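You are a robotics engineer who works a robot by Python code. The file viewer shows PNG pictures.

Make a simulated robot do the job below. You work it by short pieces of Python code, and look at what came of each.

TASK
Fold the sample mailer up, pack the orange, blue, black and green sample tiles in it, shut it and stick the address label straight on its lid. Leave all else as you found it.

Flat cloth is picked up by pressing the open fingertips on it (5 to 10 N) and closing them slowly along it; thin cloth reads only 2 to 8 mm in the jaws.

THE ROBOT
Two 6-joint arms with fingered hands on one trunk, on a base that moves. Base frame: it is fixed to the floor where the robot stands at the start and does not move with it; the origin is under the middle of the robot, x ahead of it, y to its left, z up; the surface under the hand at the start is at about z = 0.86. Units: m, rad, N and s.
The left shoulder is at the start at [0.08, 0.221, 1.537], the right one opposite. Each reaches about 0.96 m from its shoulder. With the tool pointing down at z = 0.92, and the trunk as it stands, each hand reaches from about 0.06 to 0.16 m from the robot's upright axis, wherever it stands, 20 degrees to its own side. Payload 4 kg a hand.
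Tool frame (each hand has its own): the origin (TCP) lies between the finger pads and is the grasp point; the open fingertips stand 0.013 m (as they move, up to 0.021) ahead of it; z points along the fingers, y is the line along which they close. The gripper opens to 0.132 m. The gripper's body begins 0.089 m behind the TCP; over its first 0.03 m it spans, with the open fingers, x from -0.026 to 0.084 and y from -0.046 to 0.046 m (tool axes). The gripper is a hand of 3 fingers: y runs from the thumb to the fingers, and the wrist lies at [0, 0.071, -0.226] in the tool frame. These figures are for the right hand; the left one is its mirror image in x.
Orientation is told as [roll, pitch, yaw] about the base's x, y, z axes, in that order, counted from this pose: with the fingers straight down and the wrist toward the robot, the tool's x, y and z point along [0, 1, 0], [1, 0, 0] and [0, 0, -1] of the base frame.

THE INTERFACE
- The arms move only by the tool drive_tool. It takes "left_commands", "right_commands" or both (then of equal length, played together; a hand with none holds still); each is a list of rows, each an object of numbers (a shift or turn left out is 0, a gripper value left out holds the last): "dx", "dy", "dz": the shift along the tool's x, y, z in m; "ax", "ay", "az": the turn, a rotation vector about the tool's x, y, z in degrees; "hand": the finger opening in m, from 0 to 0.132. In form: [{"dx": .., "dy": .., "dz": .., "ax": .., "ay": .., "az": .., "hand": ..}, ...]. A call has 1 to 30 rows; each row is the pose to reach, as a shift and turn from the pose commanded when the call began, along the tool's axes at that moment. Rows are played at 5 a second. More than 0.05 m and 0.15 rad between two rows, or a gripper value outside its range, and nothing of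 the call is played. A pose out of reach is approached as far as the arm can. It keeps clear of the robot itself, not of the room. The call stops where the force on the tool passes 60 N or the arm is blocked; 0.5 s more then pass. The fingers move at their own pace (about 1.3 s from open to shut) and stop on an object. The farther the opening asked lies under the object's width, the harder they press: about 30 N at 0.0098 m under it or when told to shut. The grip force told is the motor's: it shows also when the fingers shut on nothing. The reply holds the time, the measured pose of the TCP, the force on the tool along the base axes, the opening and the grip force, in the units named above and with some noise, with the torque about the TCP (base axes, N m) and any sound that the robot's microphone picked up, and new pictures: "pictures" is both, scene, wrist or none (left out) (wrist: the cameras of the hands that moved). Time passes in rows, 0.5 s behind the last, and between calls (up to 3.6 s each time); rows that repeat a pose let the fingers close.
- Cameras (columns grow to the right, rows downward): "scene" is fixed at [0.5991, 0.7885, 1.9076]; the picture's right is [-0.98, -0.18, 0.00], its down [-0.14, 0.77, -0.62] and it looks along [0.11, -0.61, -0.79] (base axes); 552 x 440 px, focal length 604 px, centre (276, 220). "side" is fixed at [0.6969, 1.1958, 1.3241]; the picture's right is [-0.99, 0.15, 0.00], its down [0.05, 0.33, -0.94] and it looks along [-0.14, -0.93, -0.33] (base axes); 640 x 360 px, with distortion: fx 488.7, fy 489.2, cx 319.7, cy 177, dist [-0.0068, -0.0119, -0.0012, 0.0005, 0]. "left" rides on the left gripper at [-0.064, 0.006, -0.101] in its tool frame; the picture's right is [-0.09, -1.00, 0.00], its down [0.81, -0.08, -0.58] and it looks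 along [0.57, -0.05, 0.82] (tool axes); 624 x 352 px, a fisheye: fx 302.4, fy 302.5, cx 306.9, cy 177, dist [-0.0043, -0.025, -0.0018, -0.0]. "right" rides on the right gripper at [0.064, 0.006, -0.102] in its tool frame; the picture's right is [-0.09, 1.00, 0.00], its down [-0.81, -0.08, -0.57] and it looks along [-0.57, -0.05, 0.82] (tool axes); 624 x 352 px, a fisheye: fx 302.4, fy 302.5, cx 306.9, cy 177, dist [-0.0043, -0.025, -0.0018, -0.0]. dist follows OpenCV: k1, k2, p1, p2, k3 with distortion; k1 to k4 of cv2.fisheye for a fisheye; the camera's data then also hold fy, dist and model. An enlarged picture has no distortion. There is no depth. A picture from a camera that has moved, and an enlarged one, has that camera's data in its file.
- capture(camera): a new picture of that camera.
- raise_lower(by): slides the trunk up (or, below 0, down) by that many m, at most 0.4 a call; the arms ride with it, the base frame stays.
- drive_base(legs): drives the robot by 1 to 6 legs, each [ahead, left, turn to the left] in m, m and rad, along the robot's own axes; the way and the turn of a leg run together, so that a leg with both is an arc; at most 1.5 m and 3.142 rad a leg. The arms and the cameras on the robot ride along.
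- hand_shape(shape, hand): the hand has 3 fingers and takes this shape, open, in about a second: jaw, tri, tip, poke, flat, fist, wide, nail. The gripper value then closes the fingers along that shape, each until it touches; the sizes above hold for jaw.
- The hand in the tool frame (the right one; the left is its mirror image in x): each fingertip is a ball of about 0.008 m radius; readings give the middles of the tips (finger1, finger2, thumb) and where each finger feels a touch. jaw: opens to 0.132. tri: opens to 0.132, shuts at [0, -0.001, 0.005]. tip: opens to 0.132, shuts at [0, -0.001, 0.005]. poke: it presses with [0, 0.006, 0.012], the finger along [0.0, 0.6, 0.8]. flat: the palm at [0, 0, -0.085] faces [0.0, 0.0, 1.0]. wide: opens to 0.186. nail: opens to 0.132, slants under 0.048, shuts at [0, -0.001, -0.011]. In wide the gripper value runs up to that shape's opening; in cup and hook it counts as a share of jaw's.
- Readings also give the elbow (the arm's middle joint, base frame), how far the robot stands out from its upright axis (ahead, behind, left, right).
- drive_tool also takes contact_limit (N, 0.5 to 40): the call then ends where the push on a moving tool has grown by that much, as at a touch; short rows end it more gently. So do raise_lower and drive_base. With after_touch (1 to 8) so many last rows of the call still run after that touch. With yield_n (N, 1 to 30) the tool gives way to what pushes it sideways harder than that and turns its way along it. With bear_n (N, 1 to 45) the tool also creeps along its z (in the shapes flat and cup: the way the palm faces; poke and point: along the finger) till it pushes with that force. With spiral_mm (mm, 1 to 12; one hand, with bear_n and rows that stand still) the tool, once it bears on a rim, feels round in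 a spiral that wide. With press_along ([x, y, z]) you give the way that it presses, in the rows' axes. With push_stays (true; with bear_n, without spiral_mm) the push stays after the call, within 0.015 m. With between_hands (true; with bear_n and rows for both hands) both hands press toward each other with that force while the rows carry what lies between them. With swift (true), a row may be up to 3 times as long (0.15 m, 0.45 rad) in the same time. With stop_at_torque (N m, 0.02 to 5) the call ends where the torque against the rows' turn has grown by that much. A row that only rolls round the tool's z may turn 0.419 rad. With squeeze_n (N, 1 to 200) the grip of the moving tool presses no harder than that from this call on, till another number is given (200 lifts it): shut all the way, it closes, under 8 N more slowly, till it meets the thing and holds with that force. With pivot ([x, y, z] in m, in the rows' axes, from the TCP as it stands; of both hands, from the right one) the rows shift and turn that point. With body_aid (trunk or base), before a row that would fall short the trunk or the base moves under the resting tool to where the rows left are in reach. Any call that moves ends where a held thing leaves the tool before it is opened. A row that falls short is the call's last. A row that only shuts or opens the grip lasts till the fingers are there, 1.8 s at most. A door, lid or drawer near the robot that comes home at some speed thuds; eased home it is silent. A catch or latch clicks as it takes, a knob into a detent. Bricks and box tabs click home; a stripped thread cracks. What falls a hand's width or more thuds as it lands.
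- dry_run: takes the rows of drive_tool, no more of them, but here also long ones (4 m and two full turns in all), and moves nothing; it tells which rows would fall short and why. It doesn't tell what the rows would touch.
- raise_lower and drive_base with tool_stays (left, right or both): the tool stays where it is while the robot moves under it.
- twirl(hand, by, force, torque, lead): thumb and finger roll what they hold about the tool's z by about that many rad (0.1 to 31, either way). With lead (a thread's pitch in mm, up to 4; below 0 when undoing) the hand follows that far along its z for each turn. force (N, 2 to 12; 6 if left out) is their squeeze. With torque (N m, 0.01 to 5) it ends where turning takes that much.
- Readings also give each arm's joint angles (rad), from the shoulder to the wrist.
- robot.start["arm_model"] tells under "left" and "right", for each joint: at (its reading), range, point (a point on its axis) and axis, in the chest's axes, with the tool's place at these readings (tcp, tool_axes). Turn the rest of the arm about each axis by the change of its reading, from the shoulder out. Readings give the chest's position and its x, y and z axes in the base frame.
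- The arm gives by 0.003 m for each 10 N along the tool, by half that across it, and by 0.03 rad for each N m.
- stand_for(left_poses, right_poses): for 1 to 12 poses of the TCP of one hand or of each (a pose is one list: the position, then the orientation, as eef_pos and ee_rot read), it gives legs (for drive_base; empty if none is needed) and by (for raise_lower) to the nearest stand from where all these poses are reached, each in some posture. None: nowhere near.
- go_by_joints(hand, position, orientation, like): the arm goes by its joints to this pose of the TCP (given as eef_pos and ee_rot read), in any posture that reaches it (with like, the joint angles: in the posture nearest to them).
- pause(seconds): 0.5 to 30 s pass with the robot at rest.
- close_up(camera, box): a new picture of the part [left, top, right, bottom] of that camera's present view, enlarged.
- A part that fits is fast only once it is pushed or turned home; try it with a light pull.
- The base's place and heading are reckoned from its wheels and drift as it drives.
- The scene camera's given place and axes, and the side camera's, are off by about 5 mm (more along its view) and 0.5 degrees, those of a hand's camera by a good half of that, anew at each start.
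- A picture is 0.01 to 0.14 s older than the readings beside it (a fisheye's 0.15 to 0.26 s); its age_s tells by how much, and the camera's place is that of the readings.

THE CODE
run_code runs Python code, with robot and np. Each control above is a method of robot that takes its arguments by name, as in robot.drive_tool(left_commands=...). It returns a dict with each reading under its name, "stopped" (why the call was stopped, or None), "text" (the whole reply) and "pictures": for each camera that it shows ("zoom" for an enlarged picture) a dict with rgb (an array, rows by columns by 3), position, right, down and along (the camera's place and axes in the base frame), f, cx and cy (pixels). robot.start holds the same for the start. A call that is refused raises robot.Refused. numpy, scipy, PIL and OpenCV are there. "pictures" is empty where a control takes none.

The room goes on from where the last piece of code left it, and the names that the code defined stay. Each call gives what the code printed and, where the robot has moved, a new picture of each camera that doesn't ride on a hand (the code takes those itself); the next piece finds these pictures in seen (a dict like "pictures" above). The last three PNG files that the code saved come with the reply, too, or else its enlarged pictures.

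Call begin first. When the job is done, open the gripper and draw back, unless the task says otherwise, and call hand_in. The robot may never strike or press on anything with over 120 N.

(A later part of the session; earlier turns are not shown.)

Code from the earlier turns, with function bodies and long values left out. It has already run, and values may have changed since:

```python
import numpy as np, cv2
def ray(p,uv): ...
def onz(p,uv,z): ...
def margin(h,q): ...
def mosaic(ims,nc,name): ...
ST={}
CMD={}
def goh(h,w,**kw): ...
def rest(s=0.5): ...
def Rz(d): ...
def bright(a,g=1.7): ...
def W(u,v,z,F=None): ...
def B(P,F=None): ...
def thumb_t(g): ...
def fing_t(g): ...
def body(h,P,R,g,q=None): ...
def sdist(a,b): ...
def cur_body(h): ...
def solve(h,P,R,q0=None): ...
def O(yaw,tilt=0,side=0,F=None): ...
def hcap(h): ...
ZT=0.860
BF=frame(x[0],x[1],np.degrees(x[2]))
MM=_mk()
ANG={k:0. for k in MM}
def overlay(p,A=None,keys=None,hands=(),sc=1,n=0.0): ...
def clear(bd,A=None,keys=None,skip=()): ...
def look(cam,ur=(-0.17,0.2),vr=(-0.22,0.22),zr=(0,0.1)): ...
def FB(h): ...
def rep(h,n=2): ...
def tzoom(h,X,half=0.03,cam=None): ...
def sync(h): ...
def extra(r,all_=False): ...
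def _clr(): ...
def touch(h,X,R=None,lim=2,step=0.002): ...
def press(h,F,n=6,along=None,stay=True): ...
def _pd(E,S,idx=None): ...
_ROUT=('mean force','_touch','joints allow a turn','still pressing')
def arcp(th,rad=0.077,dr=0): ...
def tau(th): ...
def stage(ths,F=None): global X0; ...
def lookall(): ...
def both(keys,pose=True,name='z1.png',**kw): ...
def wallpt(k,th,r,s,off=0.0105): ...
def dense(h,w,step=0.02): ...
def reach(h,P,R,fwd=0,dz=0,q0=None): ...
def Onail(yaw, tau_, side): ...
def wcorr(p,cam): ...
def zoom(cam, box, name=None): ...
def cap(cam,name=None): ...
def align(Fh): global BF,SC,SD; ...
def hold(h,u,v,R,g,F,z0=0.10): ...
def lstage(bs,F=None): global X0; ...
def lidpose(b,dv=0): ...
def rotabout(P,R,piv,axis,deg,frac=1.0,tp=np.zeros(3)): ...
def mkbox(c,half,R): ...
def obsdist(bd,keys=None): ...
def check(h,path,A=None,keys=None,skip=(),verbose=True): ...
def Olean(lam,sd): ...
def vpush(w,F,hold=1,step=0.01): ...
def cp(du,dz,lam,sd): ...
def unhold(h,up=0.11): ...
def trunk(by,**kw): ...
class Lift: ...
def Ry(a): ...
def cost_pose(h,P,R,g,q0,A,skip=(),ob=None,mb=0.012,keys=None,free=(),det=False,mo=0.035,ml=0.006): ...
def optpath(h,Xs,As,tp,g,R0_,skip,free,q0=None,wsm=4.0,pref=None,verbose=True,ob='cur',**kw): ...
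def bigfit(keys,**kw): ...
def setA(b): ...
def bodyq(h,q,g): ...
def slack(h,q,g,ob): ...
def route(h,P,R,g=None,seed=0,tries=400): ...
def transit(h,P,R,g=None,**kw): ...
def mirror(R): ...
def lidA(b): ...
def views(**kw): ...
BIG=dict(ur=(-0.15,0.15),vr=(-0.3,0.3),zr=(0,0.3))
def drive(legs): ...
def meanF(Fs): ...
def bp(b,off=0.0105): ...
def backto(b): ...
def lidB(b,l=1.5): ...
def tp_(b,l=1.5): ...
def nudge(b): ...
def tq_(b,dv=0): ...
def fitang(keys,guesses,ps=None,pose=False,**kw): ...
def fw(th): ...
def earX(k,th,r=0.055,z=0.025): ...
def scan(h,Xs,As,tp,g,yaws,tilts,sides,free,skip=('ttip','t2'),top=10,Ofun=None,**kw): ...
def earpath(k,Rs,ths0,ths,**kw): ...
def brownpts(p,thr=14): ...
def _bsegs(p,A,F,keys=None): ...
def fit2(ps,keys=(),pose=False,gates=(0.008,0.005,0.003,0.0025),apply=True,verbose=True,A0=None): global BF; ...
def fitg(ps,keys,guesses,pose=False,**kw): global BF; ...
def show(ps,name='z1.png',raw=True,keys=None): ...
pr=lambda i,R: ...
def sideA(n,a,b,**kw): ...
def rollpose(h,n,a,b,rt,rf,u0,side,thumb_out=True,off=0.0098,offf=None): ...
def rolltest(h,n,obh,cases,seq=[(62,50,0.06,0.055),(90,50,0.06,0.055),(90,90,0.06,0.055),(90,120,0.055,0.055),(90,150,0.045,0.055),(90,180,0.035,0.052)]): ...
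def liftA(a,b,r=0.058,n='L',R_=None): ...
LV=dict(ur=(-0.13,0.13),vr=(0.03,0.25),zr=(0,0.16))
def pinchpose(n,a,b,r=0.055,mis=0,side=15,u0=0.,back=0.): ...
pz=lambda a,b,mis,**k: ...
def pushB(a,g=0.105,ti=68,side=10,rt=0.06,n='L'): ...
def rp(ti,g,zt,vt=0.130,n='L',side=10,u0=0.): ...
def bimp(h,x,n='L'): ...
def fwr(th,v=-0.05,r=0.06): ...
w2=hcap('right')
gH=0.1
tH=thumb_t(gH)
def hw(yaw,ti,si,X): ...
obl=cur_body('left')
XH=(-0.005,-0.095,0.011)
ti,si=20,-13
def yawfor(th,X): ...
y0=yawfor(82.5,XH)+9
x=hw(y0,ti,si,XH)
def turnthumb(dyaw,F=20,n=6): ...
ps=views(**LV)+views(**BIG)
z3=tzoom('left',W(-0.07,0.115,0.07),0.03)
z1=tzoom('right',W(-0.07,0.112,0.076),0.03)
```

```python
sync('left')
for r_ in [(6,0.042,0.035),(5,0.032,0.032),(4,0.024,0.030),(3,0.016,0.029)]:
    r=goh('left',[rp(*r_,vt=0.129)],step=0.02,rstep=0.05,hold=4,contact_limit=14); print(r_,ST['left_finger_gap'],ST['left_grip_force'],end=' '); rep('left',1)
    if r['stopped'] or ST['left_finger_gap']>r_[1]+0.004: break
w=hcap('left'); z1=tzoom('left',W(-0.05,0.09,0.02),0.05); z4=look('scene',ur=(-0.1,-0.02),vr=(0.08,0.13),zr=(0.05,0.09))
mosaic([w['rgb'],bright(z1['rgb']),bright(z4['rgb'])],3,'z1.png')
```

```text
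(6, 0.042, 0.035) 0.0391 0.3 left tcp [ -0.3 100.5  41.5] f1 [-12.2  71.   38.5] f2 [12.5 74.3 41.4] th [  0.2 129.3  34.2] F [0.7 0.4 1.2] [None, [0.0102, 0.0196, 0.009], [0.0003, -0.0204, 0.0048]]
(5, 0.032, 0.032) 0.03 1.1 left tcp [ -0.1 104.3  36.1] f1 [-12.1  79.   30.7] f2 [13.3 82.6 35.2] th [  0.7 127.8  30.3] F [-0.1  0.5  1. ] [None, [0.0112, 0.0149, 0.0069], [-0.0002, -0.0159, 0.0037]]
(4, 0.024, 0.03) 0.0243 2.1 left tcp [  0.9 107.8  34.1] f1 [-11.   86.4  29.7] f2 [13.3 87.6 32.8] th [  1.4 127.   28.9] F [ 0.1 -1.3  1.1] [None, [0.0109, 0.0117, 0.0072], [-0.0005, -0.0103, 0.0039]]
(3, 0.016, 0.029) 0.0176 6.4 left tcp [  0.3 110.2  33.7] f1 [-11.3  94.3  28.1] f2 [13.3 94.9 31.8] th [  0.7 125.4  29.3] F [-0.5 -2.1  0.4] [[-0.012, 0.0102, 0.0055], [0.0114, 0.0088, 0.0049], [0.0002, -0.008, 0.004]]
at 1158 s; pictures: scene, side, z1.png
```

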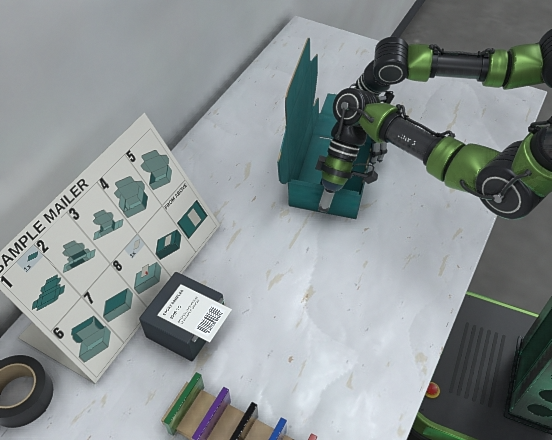

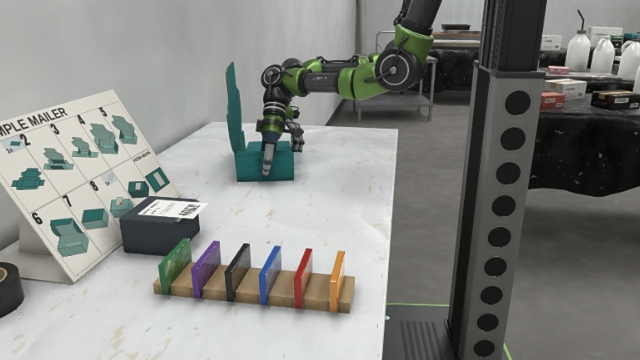

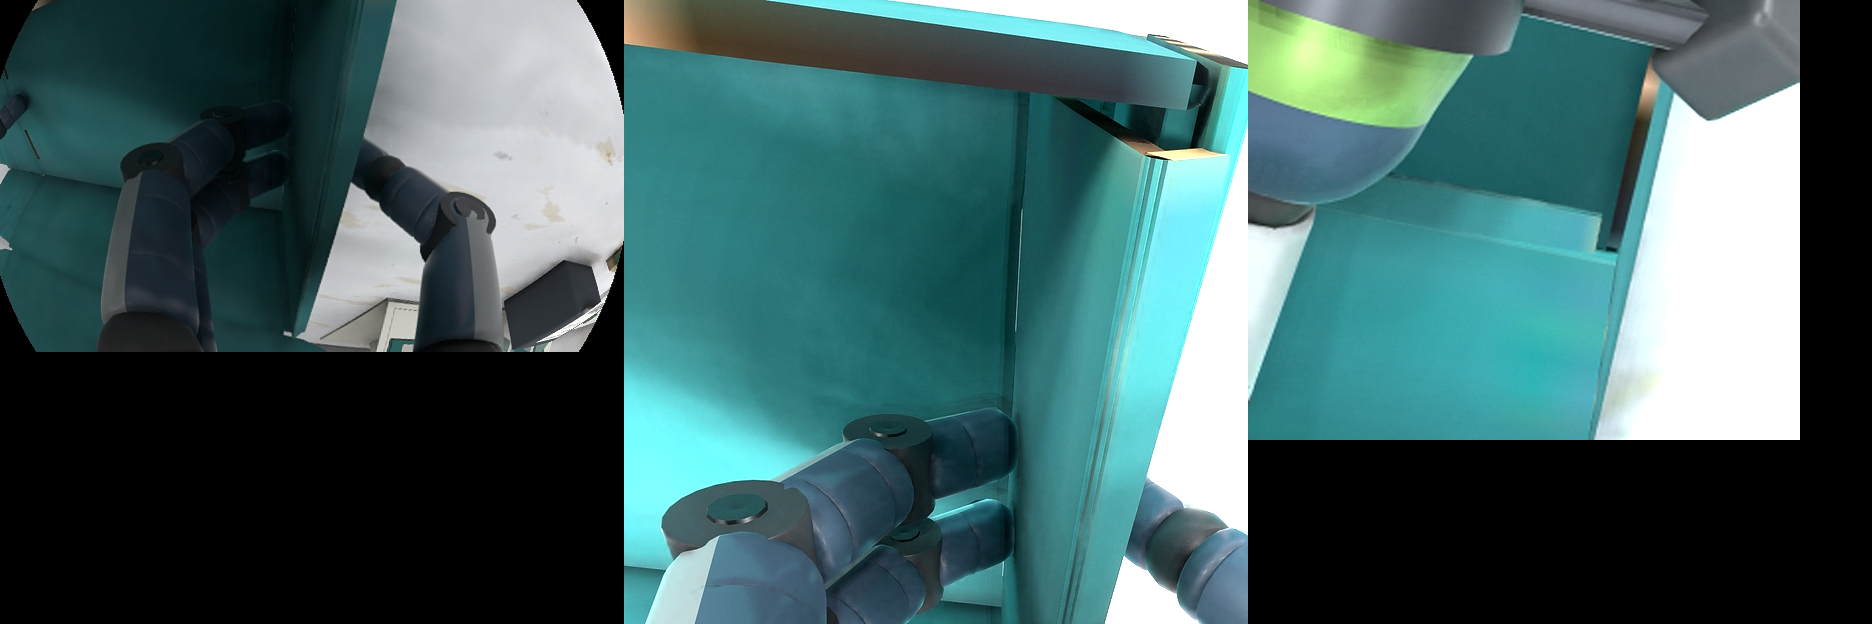

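```python
for r_ in [(2,0.010,0.029),(2,0.003,0.029)]:
    x=rp(r_[0],max(r_[1],0.008),r_[2],vt=0.1255)
    r=goh('left',[(x[0],x[1],r_[1])],step=0.02,rstep=0.05,hold=5,contact_limit=14,squeeze_n=25); print(r_,ST['left_finger_gap'],ST['left_grip_force'],end=' '); rep('left',1)
    if r['stopped']: break
print(r['text'][-600:])
w=hcap('left'); z1=tzoom('left',W(-0.05,0.10,0.02),0.05); z4=look('scene',ur=(-0.1,-0.02),vr=(0.08,0.13),zr=(0.05,0.09))
mosaic([w['rgb'],bright(z1['rgb']),bright(z4['rgb'])],3,'z1.png')
```

```text
(2, 0.01, 0.029) 0.0158 17.2 left tcp [ -0.9 112.5  32.2] f1 [-12.3 100.6  27.3] f2 [ 10.9 100.7  31.2] th [ -0.1 125.6  30.9] F [1.4 2.7 0.2] [[-0.0117, 0.0063, 0.0042], [0.0113, 0.0053, 0.0045], [0.0005, -0.007, 0.003]]
(2, 0.003, 0.029) 0.015 25.0 left tcp [ -0.3 113.3  31.9] f1 [-11.8 101.8  27.4] f2 [ 11.9 103.1  31.8] th [ -0.6 125.3  29.4] F [ 0.2  2.6 -0.2] [[-0.0123, 0.0055, 0.0029], [0.0119, 0.0053, 0.0034], [0.0004, -0.0066, 0.0013]]
right_fingertips: [[0.0115, 0.0545, 0.0047], [-0.0114, 0.055, 0.0048], [0.0002, -0.0559, 0.0028]]
right_touch: [-, [-0.016, 0.0501, 0.0039], [0.0059, -0.063, 0.0124]]
right_joint angles: [-0.253, 0.056, 0.0, 1.504, -0.15, -1.127, -2.234]
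right_elbow: [0.2083, -0.3035, 1.1653]
left joints allow a turn about the tool's z of: [1.92, -4.189]
trunk travel left (down, up): [-0.79, 0.05]
robot x, y, heading: [0.1193, -0.0713, -0.211]
stands out: [0.577, 0.29, 0.316, 0.308]
chest position: [0.1196, -0.0709, 1.5384]
chest axes: [[0.9769, -0.2137, -0.0008], [0.2137, 0.9769, -0.0002], [0.0008, 0.0, 1.0]]
at 1162 s; pictures: scene, side, z1.png
```

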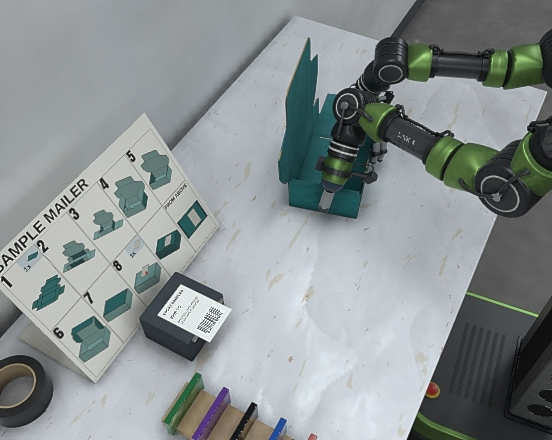

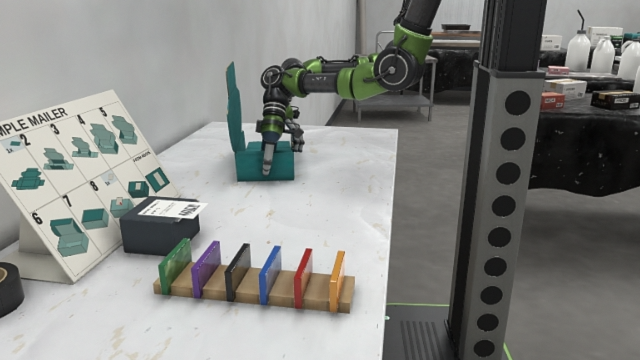

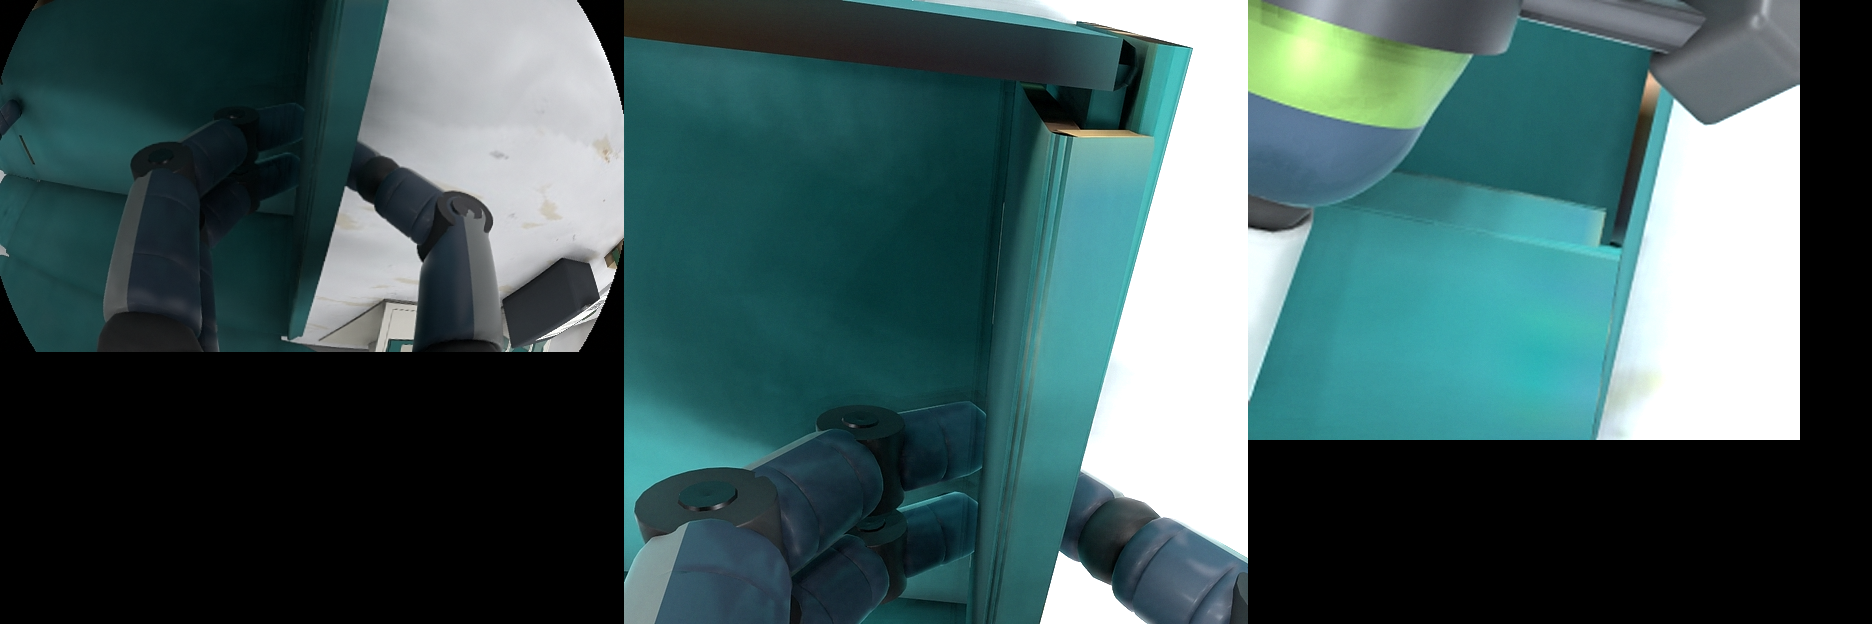

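```python
print(r['text']); print(list(robot.start.keys())); print(_ROUT)
wr=hcap('right'); z1=tzoom('right',W(0,0.11,0.02),0.09)
mosaic([bright(wr['rgb']),bright(z1['rgb'])],2,'z1.png')
```

```text
time_s: 1161.5
left_eef_pos: [0.6519, -0.0759, 0.8919]
left_ee_rot: [0.174, -0.033, -1.648]
left_force: [0.8, 1.7, 0.1]
left_mean force: [0.55, 2.72, -0.06]
left_torque: [0.08, -0.03, -0.06]
left_finger_gap: 0.015
left_grip_force: 25.0
left_shape: jaw
left_fingertips: [[-0.0122, 0.0114, 0.0028], [0.0119, 0.0101, 0.0025], [-0.0008, -0.0121, 0.002]]
left_touch: [[-0.012, 0.0048, 0.0029], [0.0118, 0.0059, 0.0022], [-0.0001, -0.0055, 0.0017]]
left_joint angles: [-0.412, 0.195, 0.0, 1.307, -0.648, -1.73, -0.984]
left_elbow: [0.3352, 0.0629, 1.1769]
right_eef_pos: [0.5898, -0.2492, 0.8948]
right_ee_rot: [-0.247, -0.297, 2.429]
right_force: [0.3, -1.8, 20.7]
right_mean force: [1.27, -2.76, 19.71]
right_still pressing with: 20
right_torque: [-0.8, -0.85, 0.02]
right_finger_gap: 0.0921
right_grip_force: 0.8
right_shape: jaw
right_fingertips: [[0.0115, 0.0545, 0.0047], [-0.0114, 0.055, 0.0048], [0.0002, -0.0559, 0.0028]]
right_touch: [-, [-0.016, 0.0501, 0.0039], [0.0059, -0.063, 0.0124]]
right_joint angles: [-0.253, 0.056, 0.0, 1.504, -0.15, -1.127, -2.234]
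right_elbow: [0.2083, -0.3035, 1.1653]
left joints allow a turn about the tool's z of: [1.92, -4.189]
trunk travel left (down, up): [-0.79, 0.05]
robot x, y, heading: [0.1193, -0.0713, -0.211]
stands out: [0.577, 0.29, 0.316, 0.308]
chest position: [0.1196, -0.0709, 1.5384]
chest axes: [[0.9769, -0.2137, -0.0008], [0.2137, 0.9769, -0.0002], [0.0008, 0.0, 1.0]]
['stopped', 'text', 'time_s', 'left_eef_pos', 'left_ee_rot', 'left_force', 'left_torque', 'left_finger_gap', 'left_grip_force', 'left_shape', 'left_fingertips', 'left_joint angles', 'left_elbow', 'right_eef_pos', 'right_ee_rot', 'right_force', 'right_torque', 'right_finger_gap', 'right_grip_force', 'right_shape', 'right_fingertips', 'right_joint angles', 'right_elbow', 'trunk travel left (down, up)', 'robot x, y, heading', 'stands out', 'chest position', 'chest axes', 'pictures', 'arm_model']
('mean force', '_touch', 'joints allow a turn', 'still pressing')
at 1163 s; pictures: scene, side, z1.png
```

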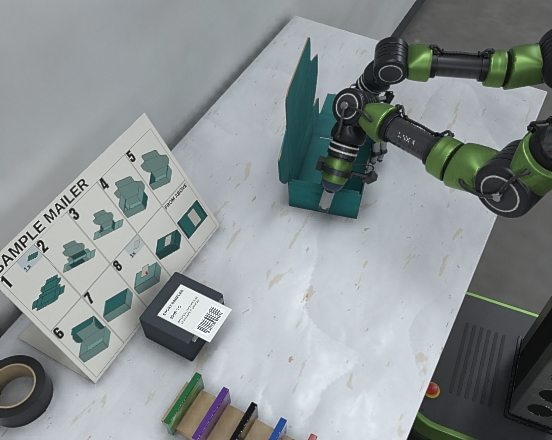

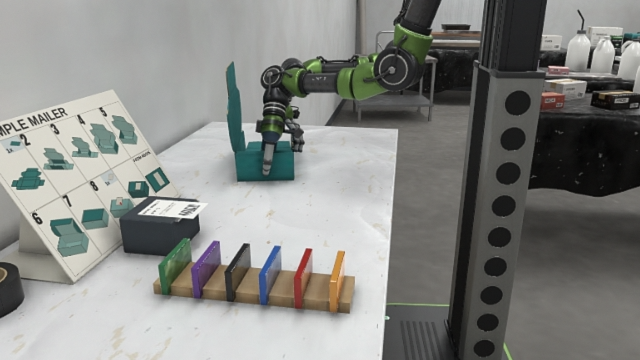

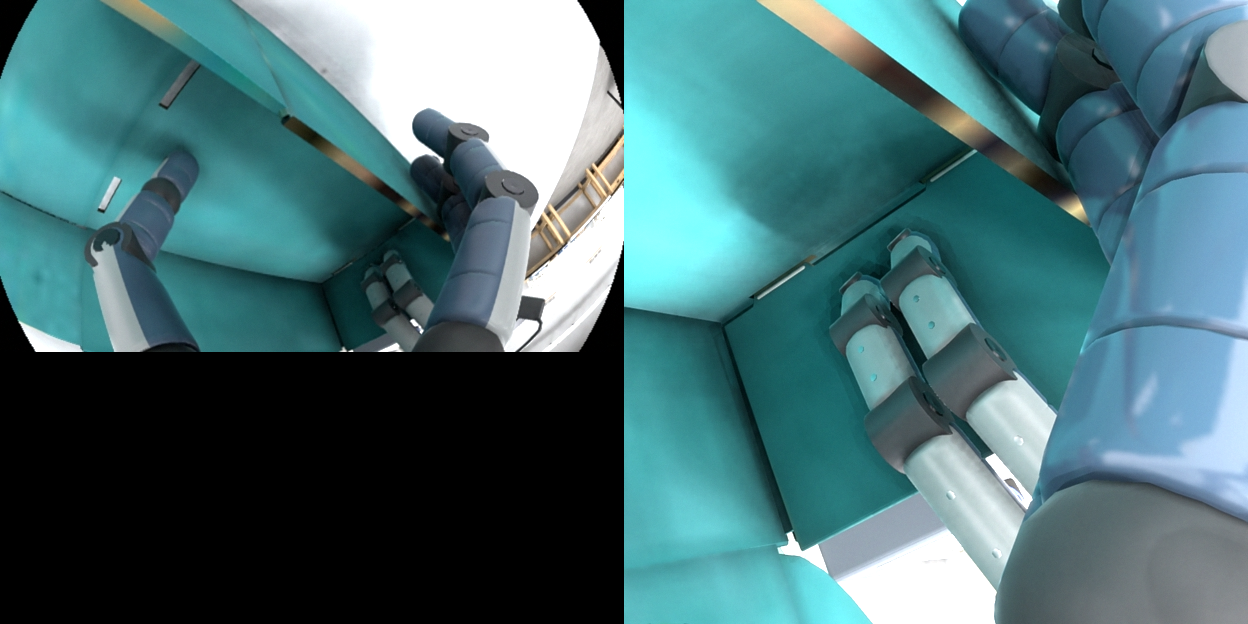

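```python
z1=tzoom('right',W(0.039,0.112,0.004),0.025); z2=tzoom('right',W(-0.039,0.112,0.004),0.025); z3=tzoom('right',W(0.07,0.112,0.08),0.02)
z4=tzoom('left',W(0.07,0.115,0.08),0.025); z5=look('side',ur=(-0.09,0.09),vr=(0.1,0.13),zr=(0.0,0.1))
mosaic([bright(z1['rgb'],2.2)[::-1,::-1],bright(z2['rgb'],2.2)[::-1,::-1],bright(z3['rgb'],2.2)[::-1,::-1],bright(z4['rgb']),bright(z5['rgb'],1.4)],3,'z1.png')
```

```text
at 1163 s; pictures: z1.png
```

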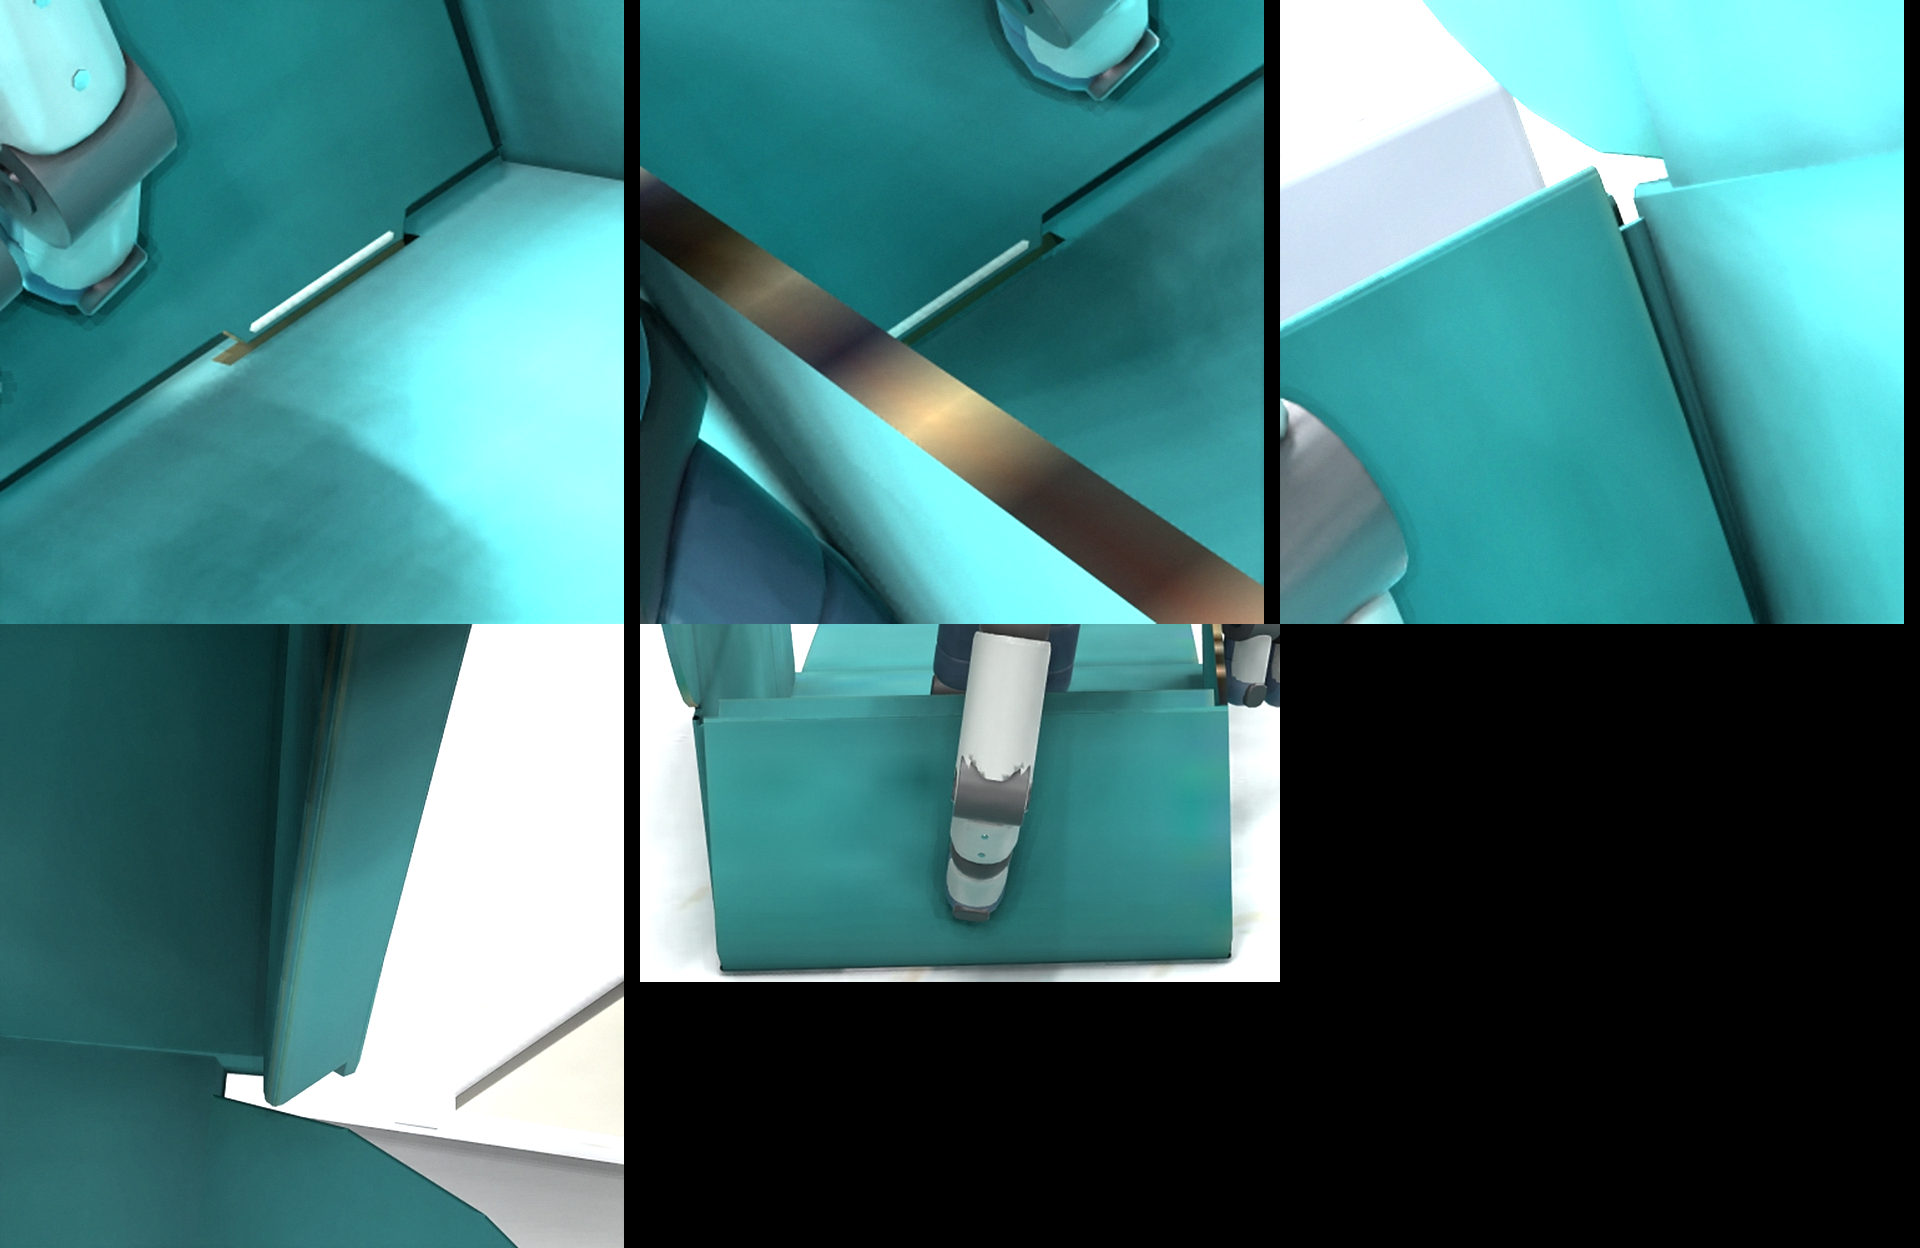

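```python
sync('left'); P,R_,g_=CMD['left']; ims=[tzoom('right',W(0.039,0.112,0.004),0.025)['rgb']]
for dz in (0.003,0.006,0.009):
    r=goh('left',[(P-[0,0,dz],R_)],step=0.001,hold=3,mute=True); print(extra(r),ST['left_finger_gap'],end=' '); rep('left',1); CMD['left']=(P-[0,0,dz],R_,g_) if not r['stopped'] else CMD['left']
    ims.append(tzoom('right',W(0.039,0.112,0.004),0.025)['rgb'])
    if r['stopped'] or extra(r) or FB('left')[2]>28: break
mosaic([bright(i,2.2)[::-1,::-1] for i in ims],2,'z1.png')
```

```text
[] 0.0136 left tcp [ -0.1 114.8  31.1] f1 [-11.2 104.7  26.1] f2 [ 12.  104.7  31. ] th [ -0.5 126.8  28.6] F [0.7 4.6 2.2] [[-0.0115, 0.0035, 0.0027], [0.0121, 0.004, 0.003], [-0.0001, -0.0056, 0.0025]]
[] 0.0133 left tcp [ -0.7 113.6  30.2] f1 [-11.8 103.5  25.2] f2 [ 11.5 104.8  29. ] th [  0.1 123.7  27.9] F [-2.7  6.2  7.8] [[-0.0111, 0.0036, 0.0025], [0.0127, 0.0038, 0.0027], [0.0001, -0.0051, 0.0013]]
[] 0.0138 left tcp [  0.2 114.3  29. ] f1 [-11.  105.2  25.7] f2 [ 12.4 105.6  27.8] th [  1.  124.5  26.7] F [-1.   7.4 13.3] [[-0.0104, 0.0047, 0.002], [0.0125, 0.0038, 0.0025], [-0.0004, -0.0051, 0.0021]]
at 1168 s; pictures: scene, side, z1.png
```

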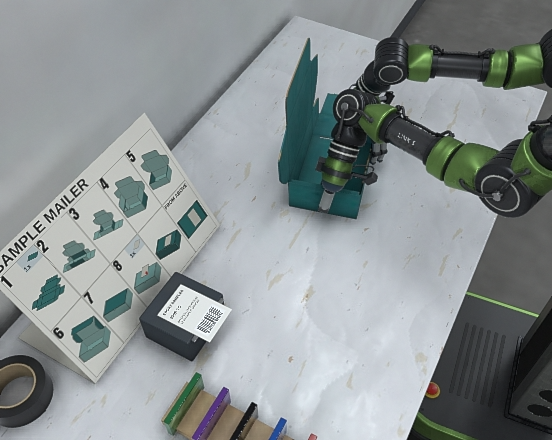

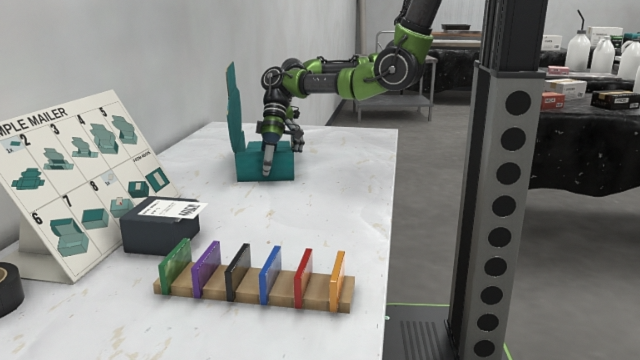

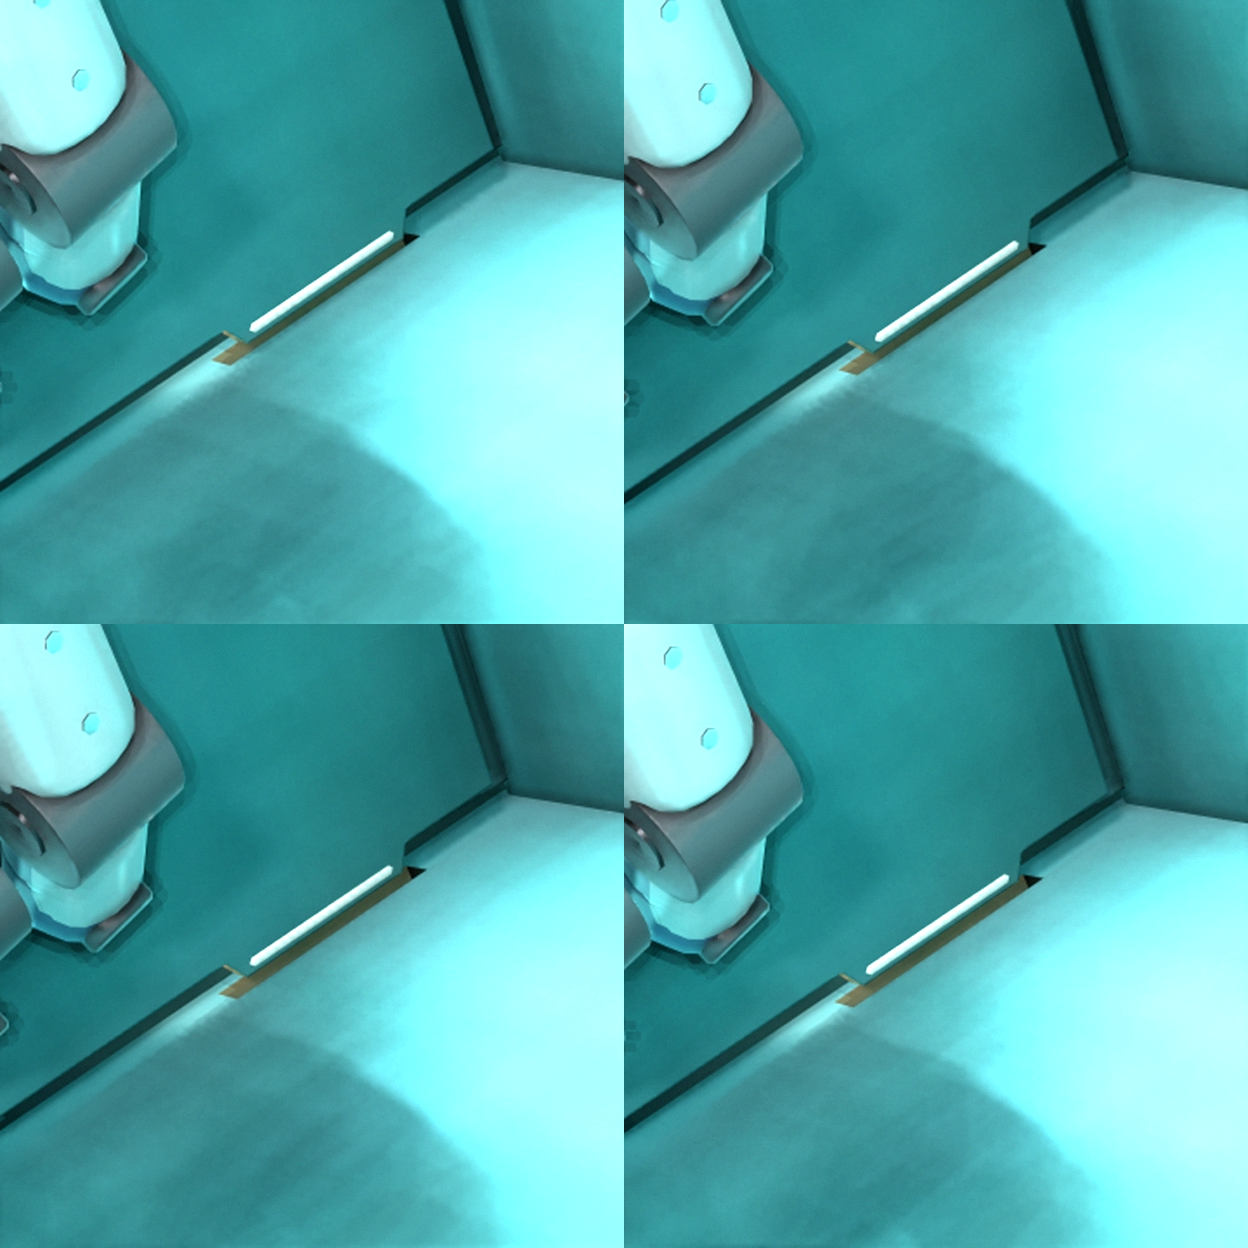

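```python
goh('left',[(P+BF['R']@[0,0.001,0],R_)],step=0.002,hold=2); rep('left',1)
ims=[]
for r_ in [(2,0.018,0.029),(3,0.03,0.030),(5,0.045,0.032)]:
    goh('left',[rp(*r_,vt=0.1275)],step=0.02,hold=4,squeeze_n=200); print(r_,ST['left_finger_gap'],ST['left_grip_force'],end=' '); rep('left',1)
    ims.append(bright(tzoom('right',W(0.0,0.11,0.03),0.08)['rgb'])[::-1,::-1])
ps=views(**LV)+views(**BIG); ANG.update(sideA('L',90,140)); fitg(ps,['front','back'],[(88,86)],pose=True)
mosaic(ims,3,'z1.png')
```

```text
left tcp [  0.1 114.1  30.4] f1 [-11.1 105.   27.2] f2 [ 12.3 105.3  29.1] th [  0.9 124.3  28.1] F [-0.5  2.5  0.2] [[-0.0109, 0.0043, 0.0026], [0.012, 0.004, 0.0028], [-0.0002, -0.0049, 0.0016]]
(2, 0.018, 0.029) 0.0189 0.1 left tcp [  0.5 110.8  31.8] f1 [-10.8  98.5  28.6] f2 [13.2 98.9 31.3] th [  0.4 125.9  29.2] F [ 0.8  4.9 -1.9] [[-0.0115, 0.0048, 0.0025], [0.0108, 0.0049, 0.0032], [-0.0001, -0.0083, 0.0031]]
(3, 0.03, 0.03) 0.0278 1.2 left tcp [ -1.2 104.1  36.1] f1 [-12.4  80.   30.7] f2 [11.9 82.2 34.7] th [ -0.2 128.1  31. ] F [0.1 2.6 1.7] [None, None, [0.0006, -0.0159, 0.0049]]
(5, 0.045, 0.032) 0.0413 2.1 left tcp [-1.4 96.6 38.8] f1 [-11.8  67.7  33.9] f2 [11.1 69.7 38.1] th [ -0.1 127.1  31.8] F [ 0.1  1.9 -0.4] [None, None, [-0.0001, -0.0229, 0.0054]]
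fit: shift [-0.2 -0.2] dyaw 0.02 {'front': 91.1, 'back': 86.7} scores [1288]
at 1177 s; pictures: scene, side, z1.png
```

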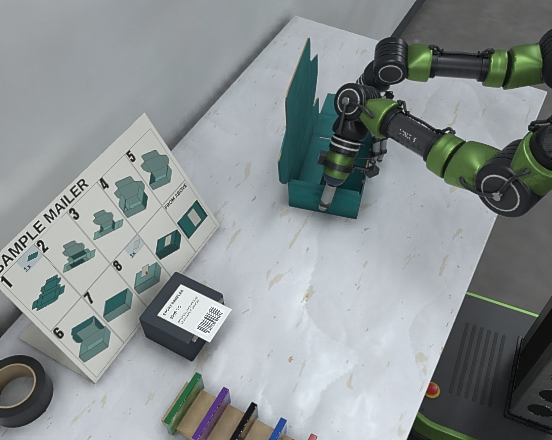

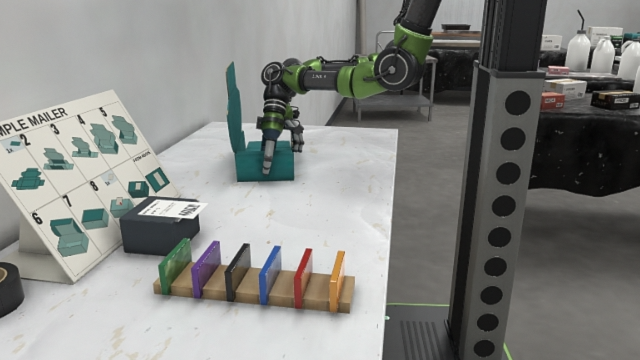

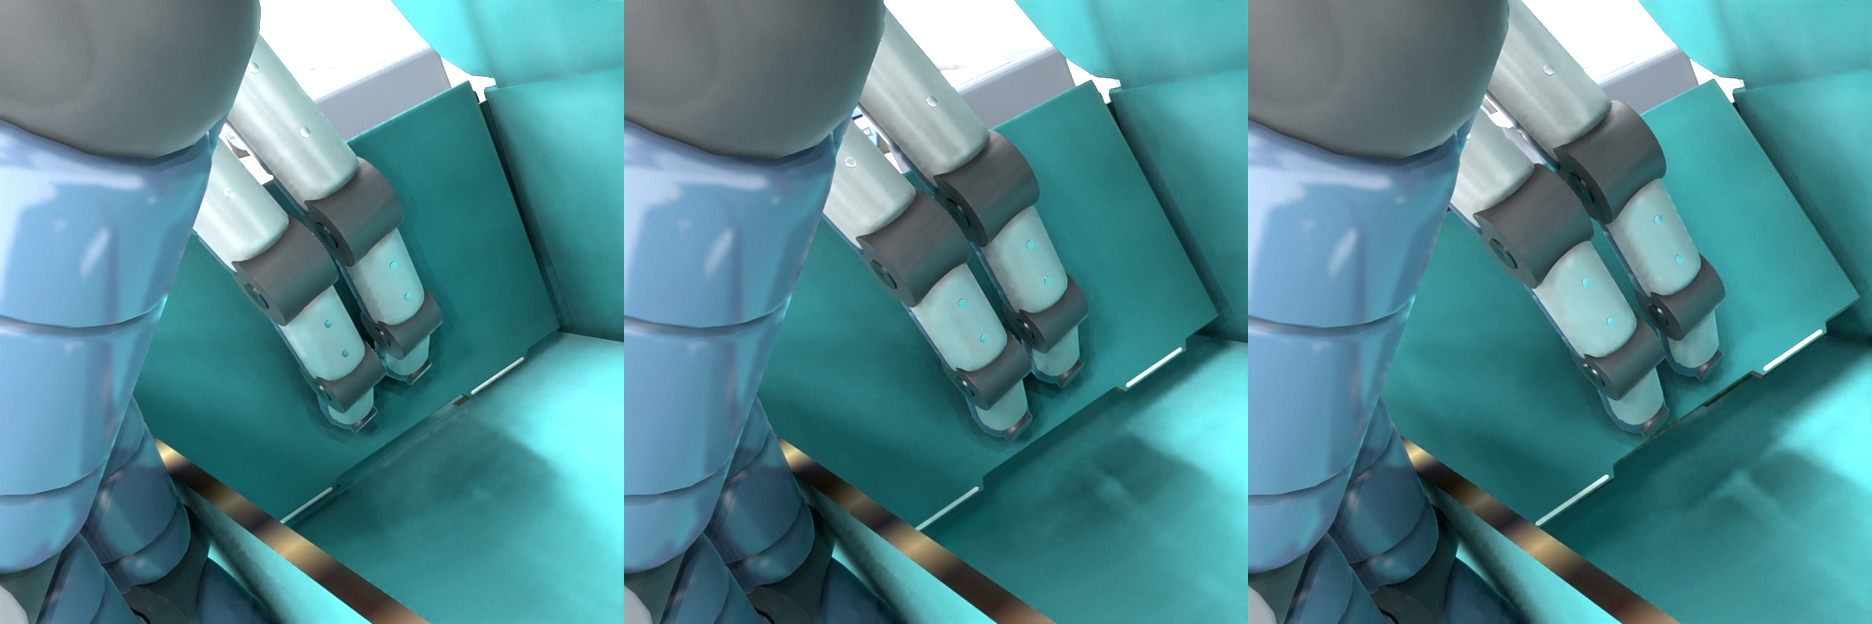

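```python
pp=[rp(6,0.055,0.034,vt=0.129),rp(15,0.055,0.042,vt=0.1295),rp(30,0.055,0.05,vt=0.1295),rp(45,0.05,0.056,vt=0.1295,side=6),rp(60,0.044,0.056,vt=0.1295,side=2),rp(72,0.036,0.056,vt=0.1295,side=0)]
check('left',dense('left',pp,0.01),skip=('ttip',))
goh('left',pp,step=0.006,rstep=0.06,hold=3,contact_limit=10); rep('left',1)
z1=tzoom('left',W(-0.074,0.115,0.08),0.02); z2=tzoom('left',W(0.0,0.115,0.085),0.03); z3=tzoom('right',W(0.0,0.11,0.05),0.08); w=hcap('left')
mosaic([bright(z1['rgb']),bright(z2['rgb']),bright(z3['rgb'])[::-1,::-1],w['rgb']],2,'z1.png')
```

```text
left ik err 0.0000 margin 0.28 | other arm 0.041 wrist wrist | box (0.0027, 'sideL', 't2') | obs (0.1428, 'disp', 'wrist') | low 0.026
left tcp [ -1.  124.3  82.8] f1 [-13.  111.8 106.1] f2 [ 10.5 111.5 104.6] th [ -1.8 129.1  56.1] F [ 0.1  1.5 -0.4] [None, None, [-0.0014, -0.0302, 0.0154]]
at 1184 s; pictures: scene, side, z1.png
```

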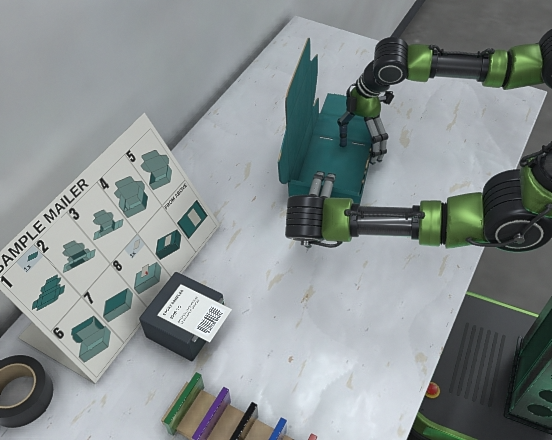

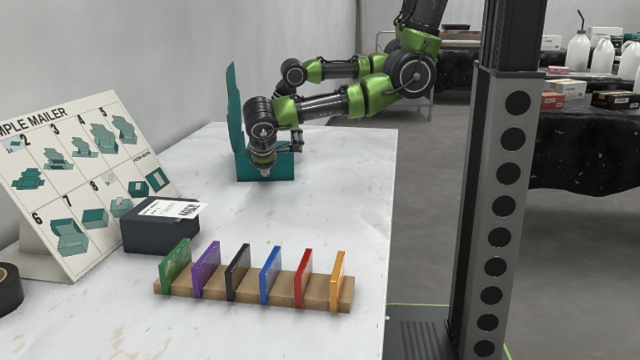

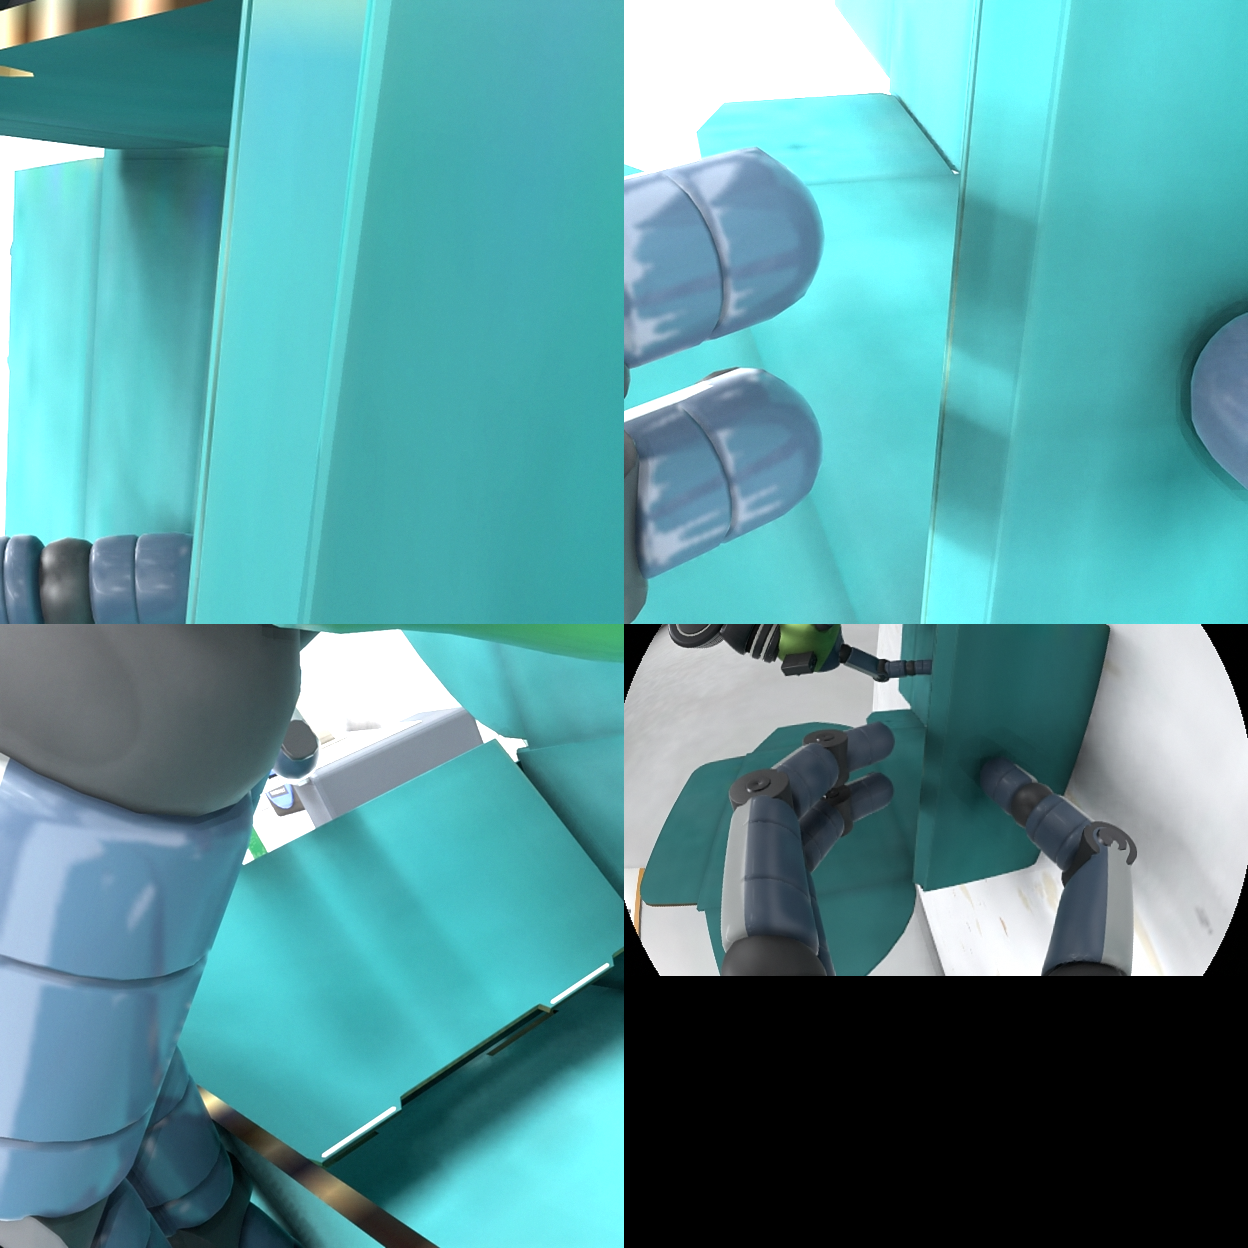

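```python
def line_vz(obs):
    """a line along u seen in several pictures (two pixels each): its v,z"""
    Ah=[];bh=[]
    for p,uvs in obs:
        c=B(p['position'])
        for uv in uvs:
            d=ray(p,uv)@BF['R']; n=np.array([-d[2],d[1]]); n/=np.linalg.norm(n); Ah.append(n); bh.append(n@c[1:])
    x,res,_,_=np.linalg.lstsq(np.array(Ah),np.array(bh),rcond=None); return np.round(x*1000,1),np.round((np.array(Ah)@x-bh)*1000,1)
H3=z3['rgb'].shape
print(line_vz([(z2,[(958-624,170),(922-624,620)]),(z3,[(H3[1]-245,H3[0]-(865-624)),(H3[1]-497,H3[0]-(742-624))])]))
wr=hcap('right'); A,F,sc=fit2([w,wr],[],pose=True,apply=False); A,F,sc=fit2([w,wr]+views(**BIG),[],pose=True,apply=False)
print(B(onz(z3,(H3[1]-520,H3[0]-(1035-624)),ZT+0.003)))
print(B(onz(wr,(110,194),ZT+0.003)),B(onz(wr,(180,86),ZT+0.003)))
mosaic([overlay(w),overlay(wr)],2,'z1.png')
```

```text
(array([118.1,  85.8]), array([ 0.2, -0.2, -0.5,  0.5]))
fit: shift [-1.   1.1] dyaw -0.35 {} score 709/1420
fit: shift [-0.6  0.8] dyaw -0.25 {} score 1098/2482
[0.039  0.1136 0.003 ]
[ 0.038  -0.1169  0.003 ] [-0.0381 -0.116   0.003 ]
at 1184 s; pictures: scene, side, z1.png
```

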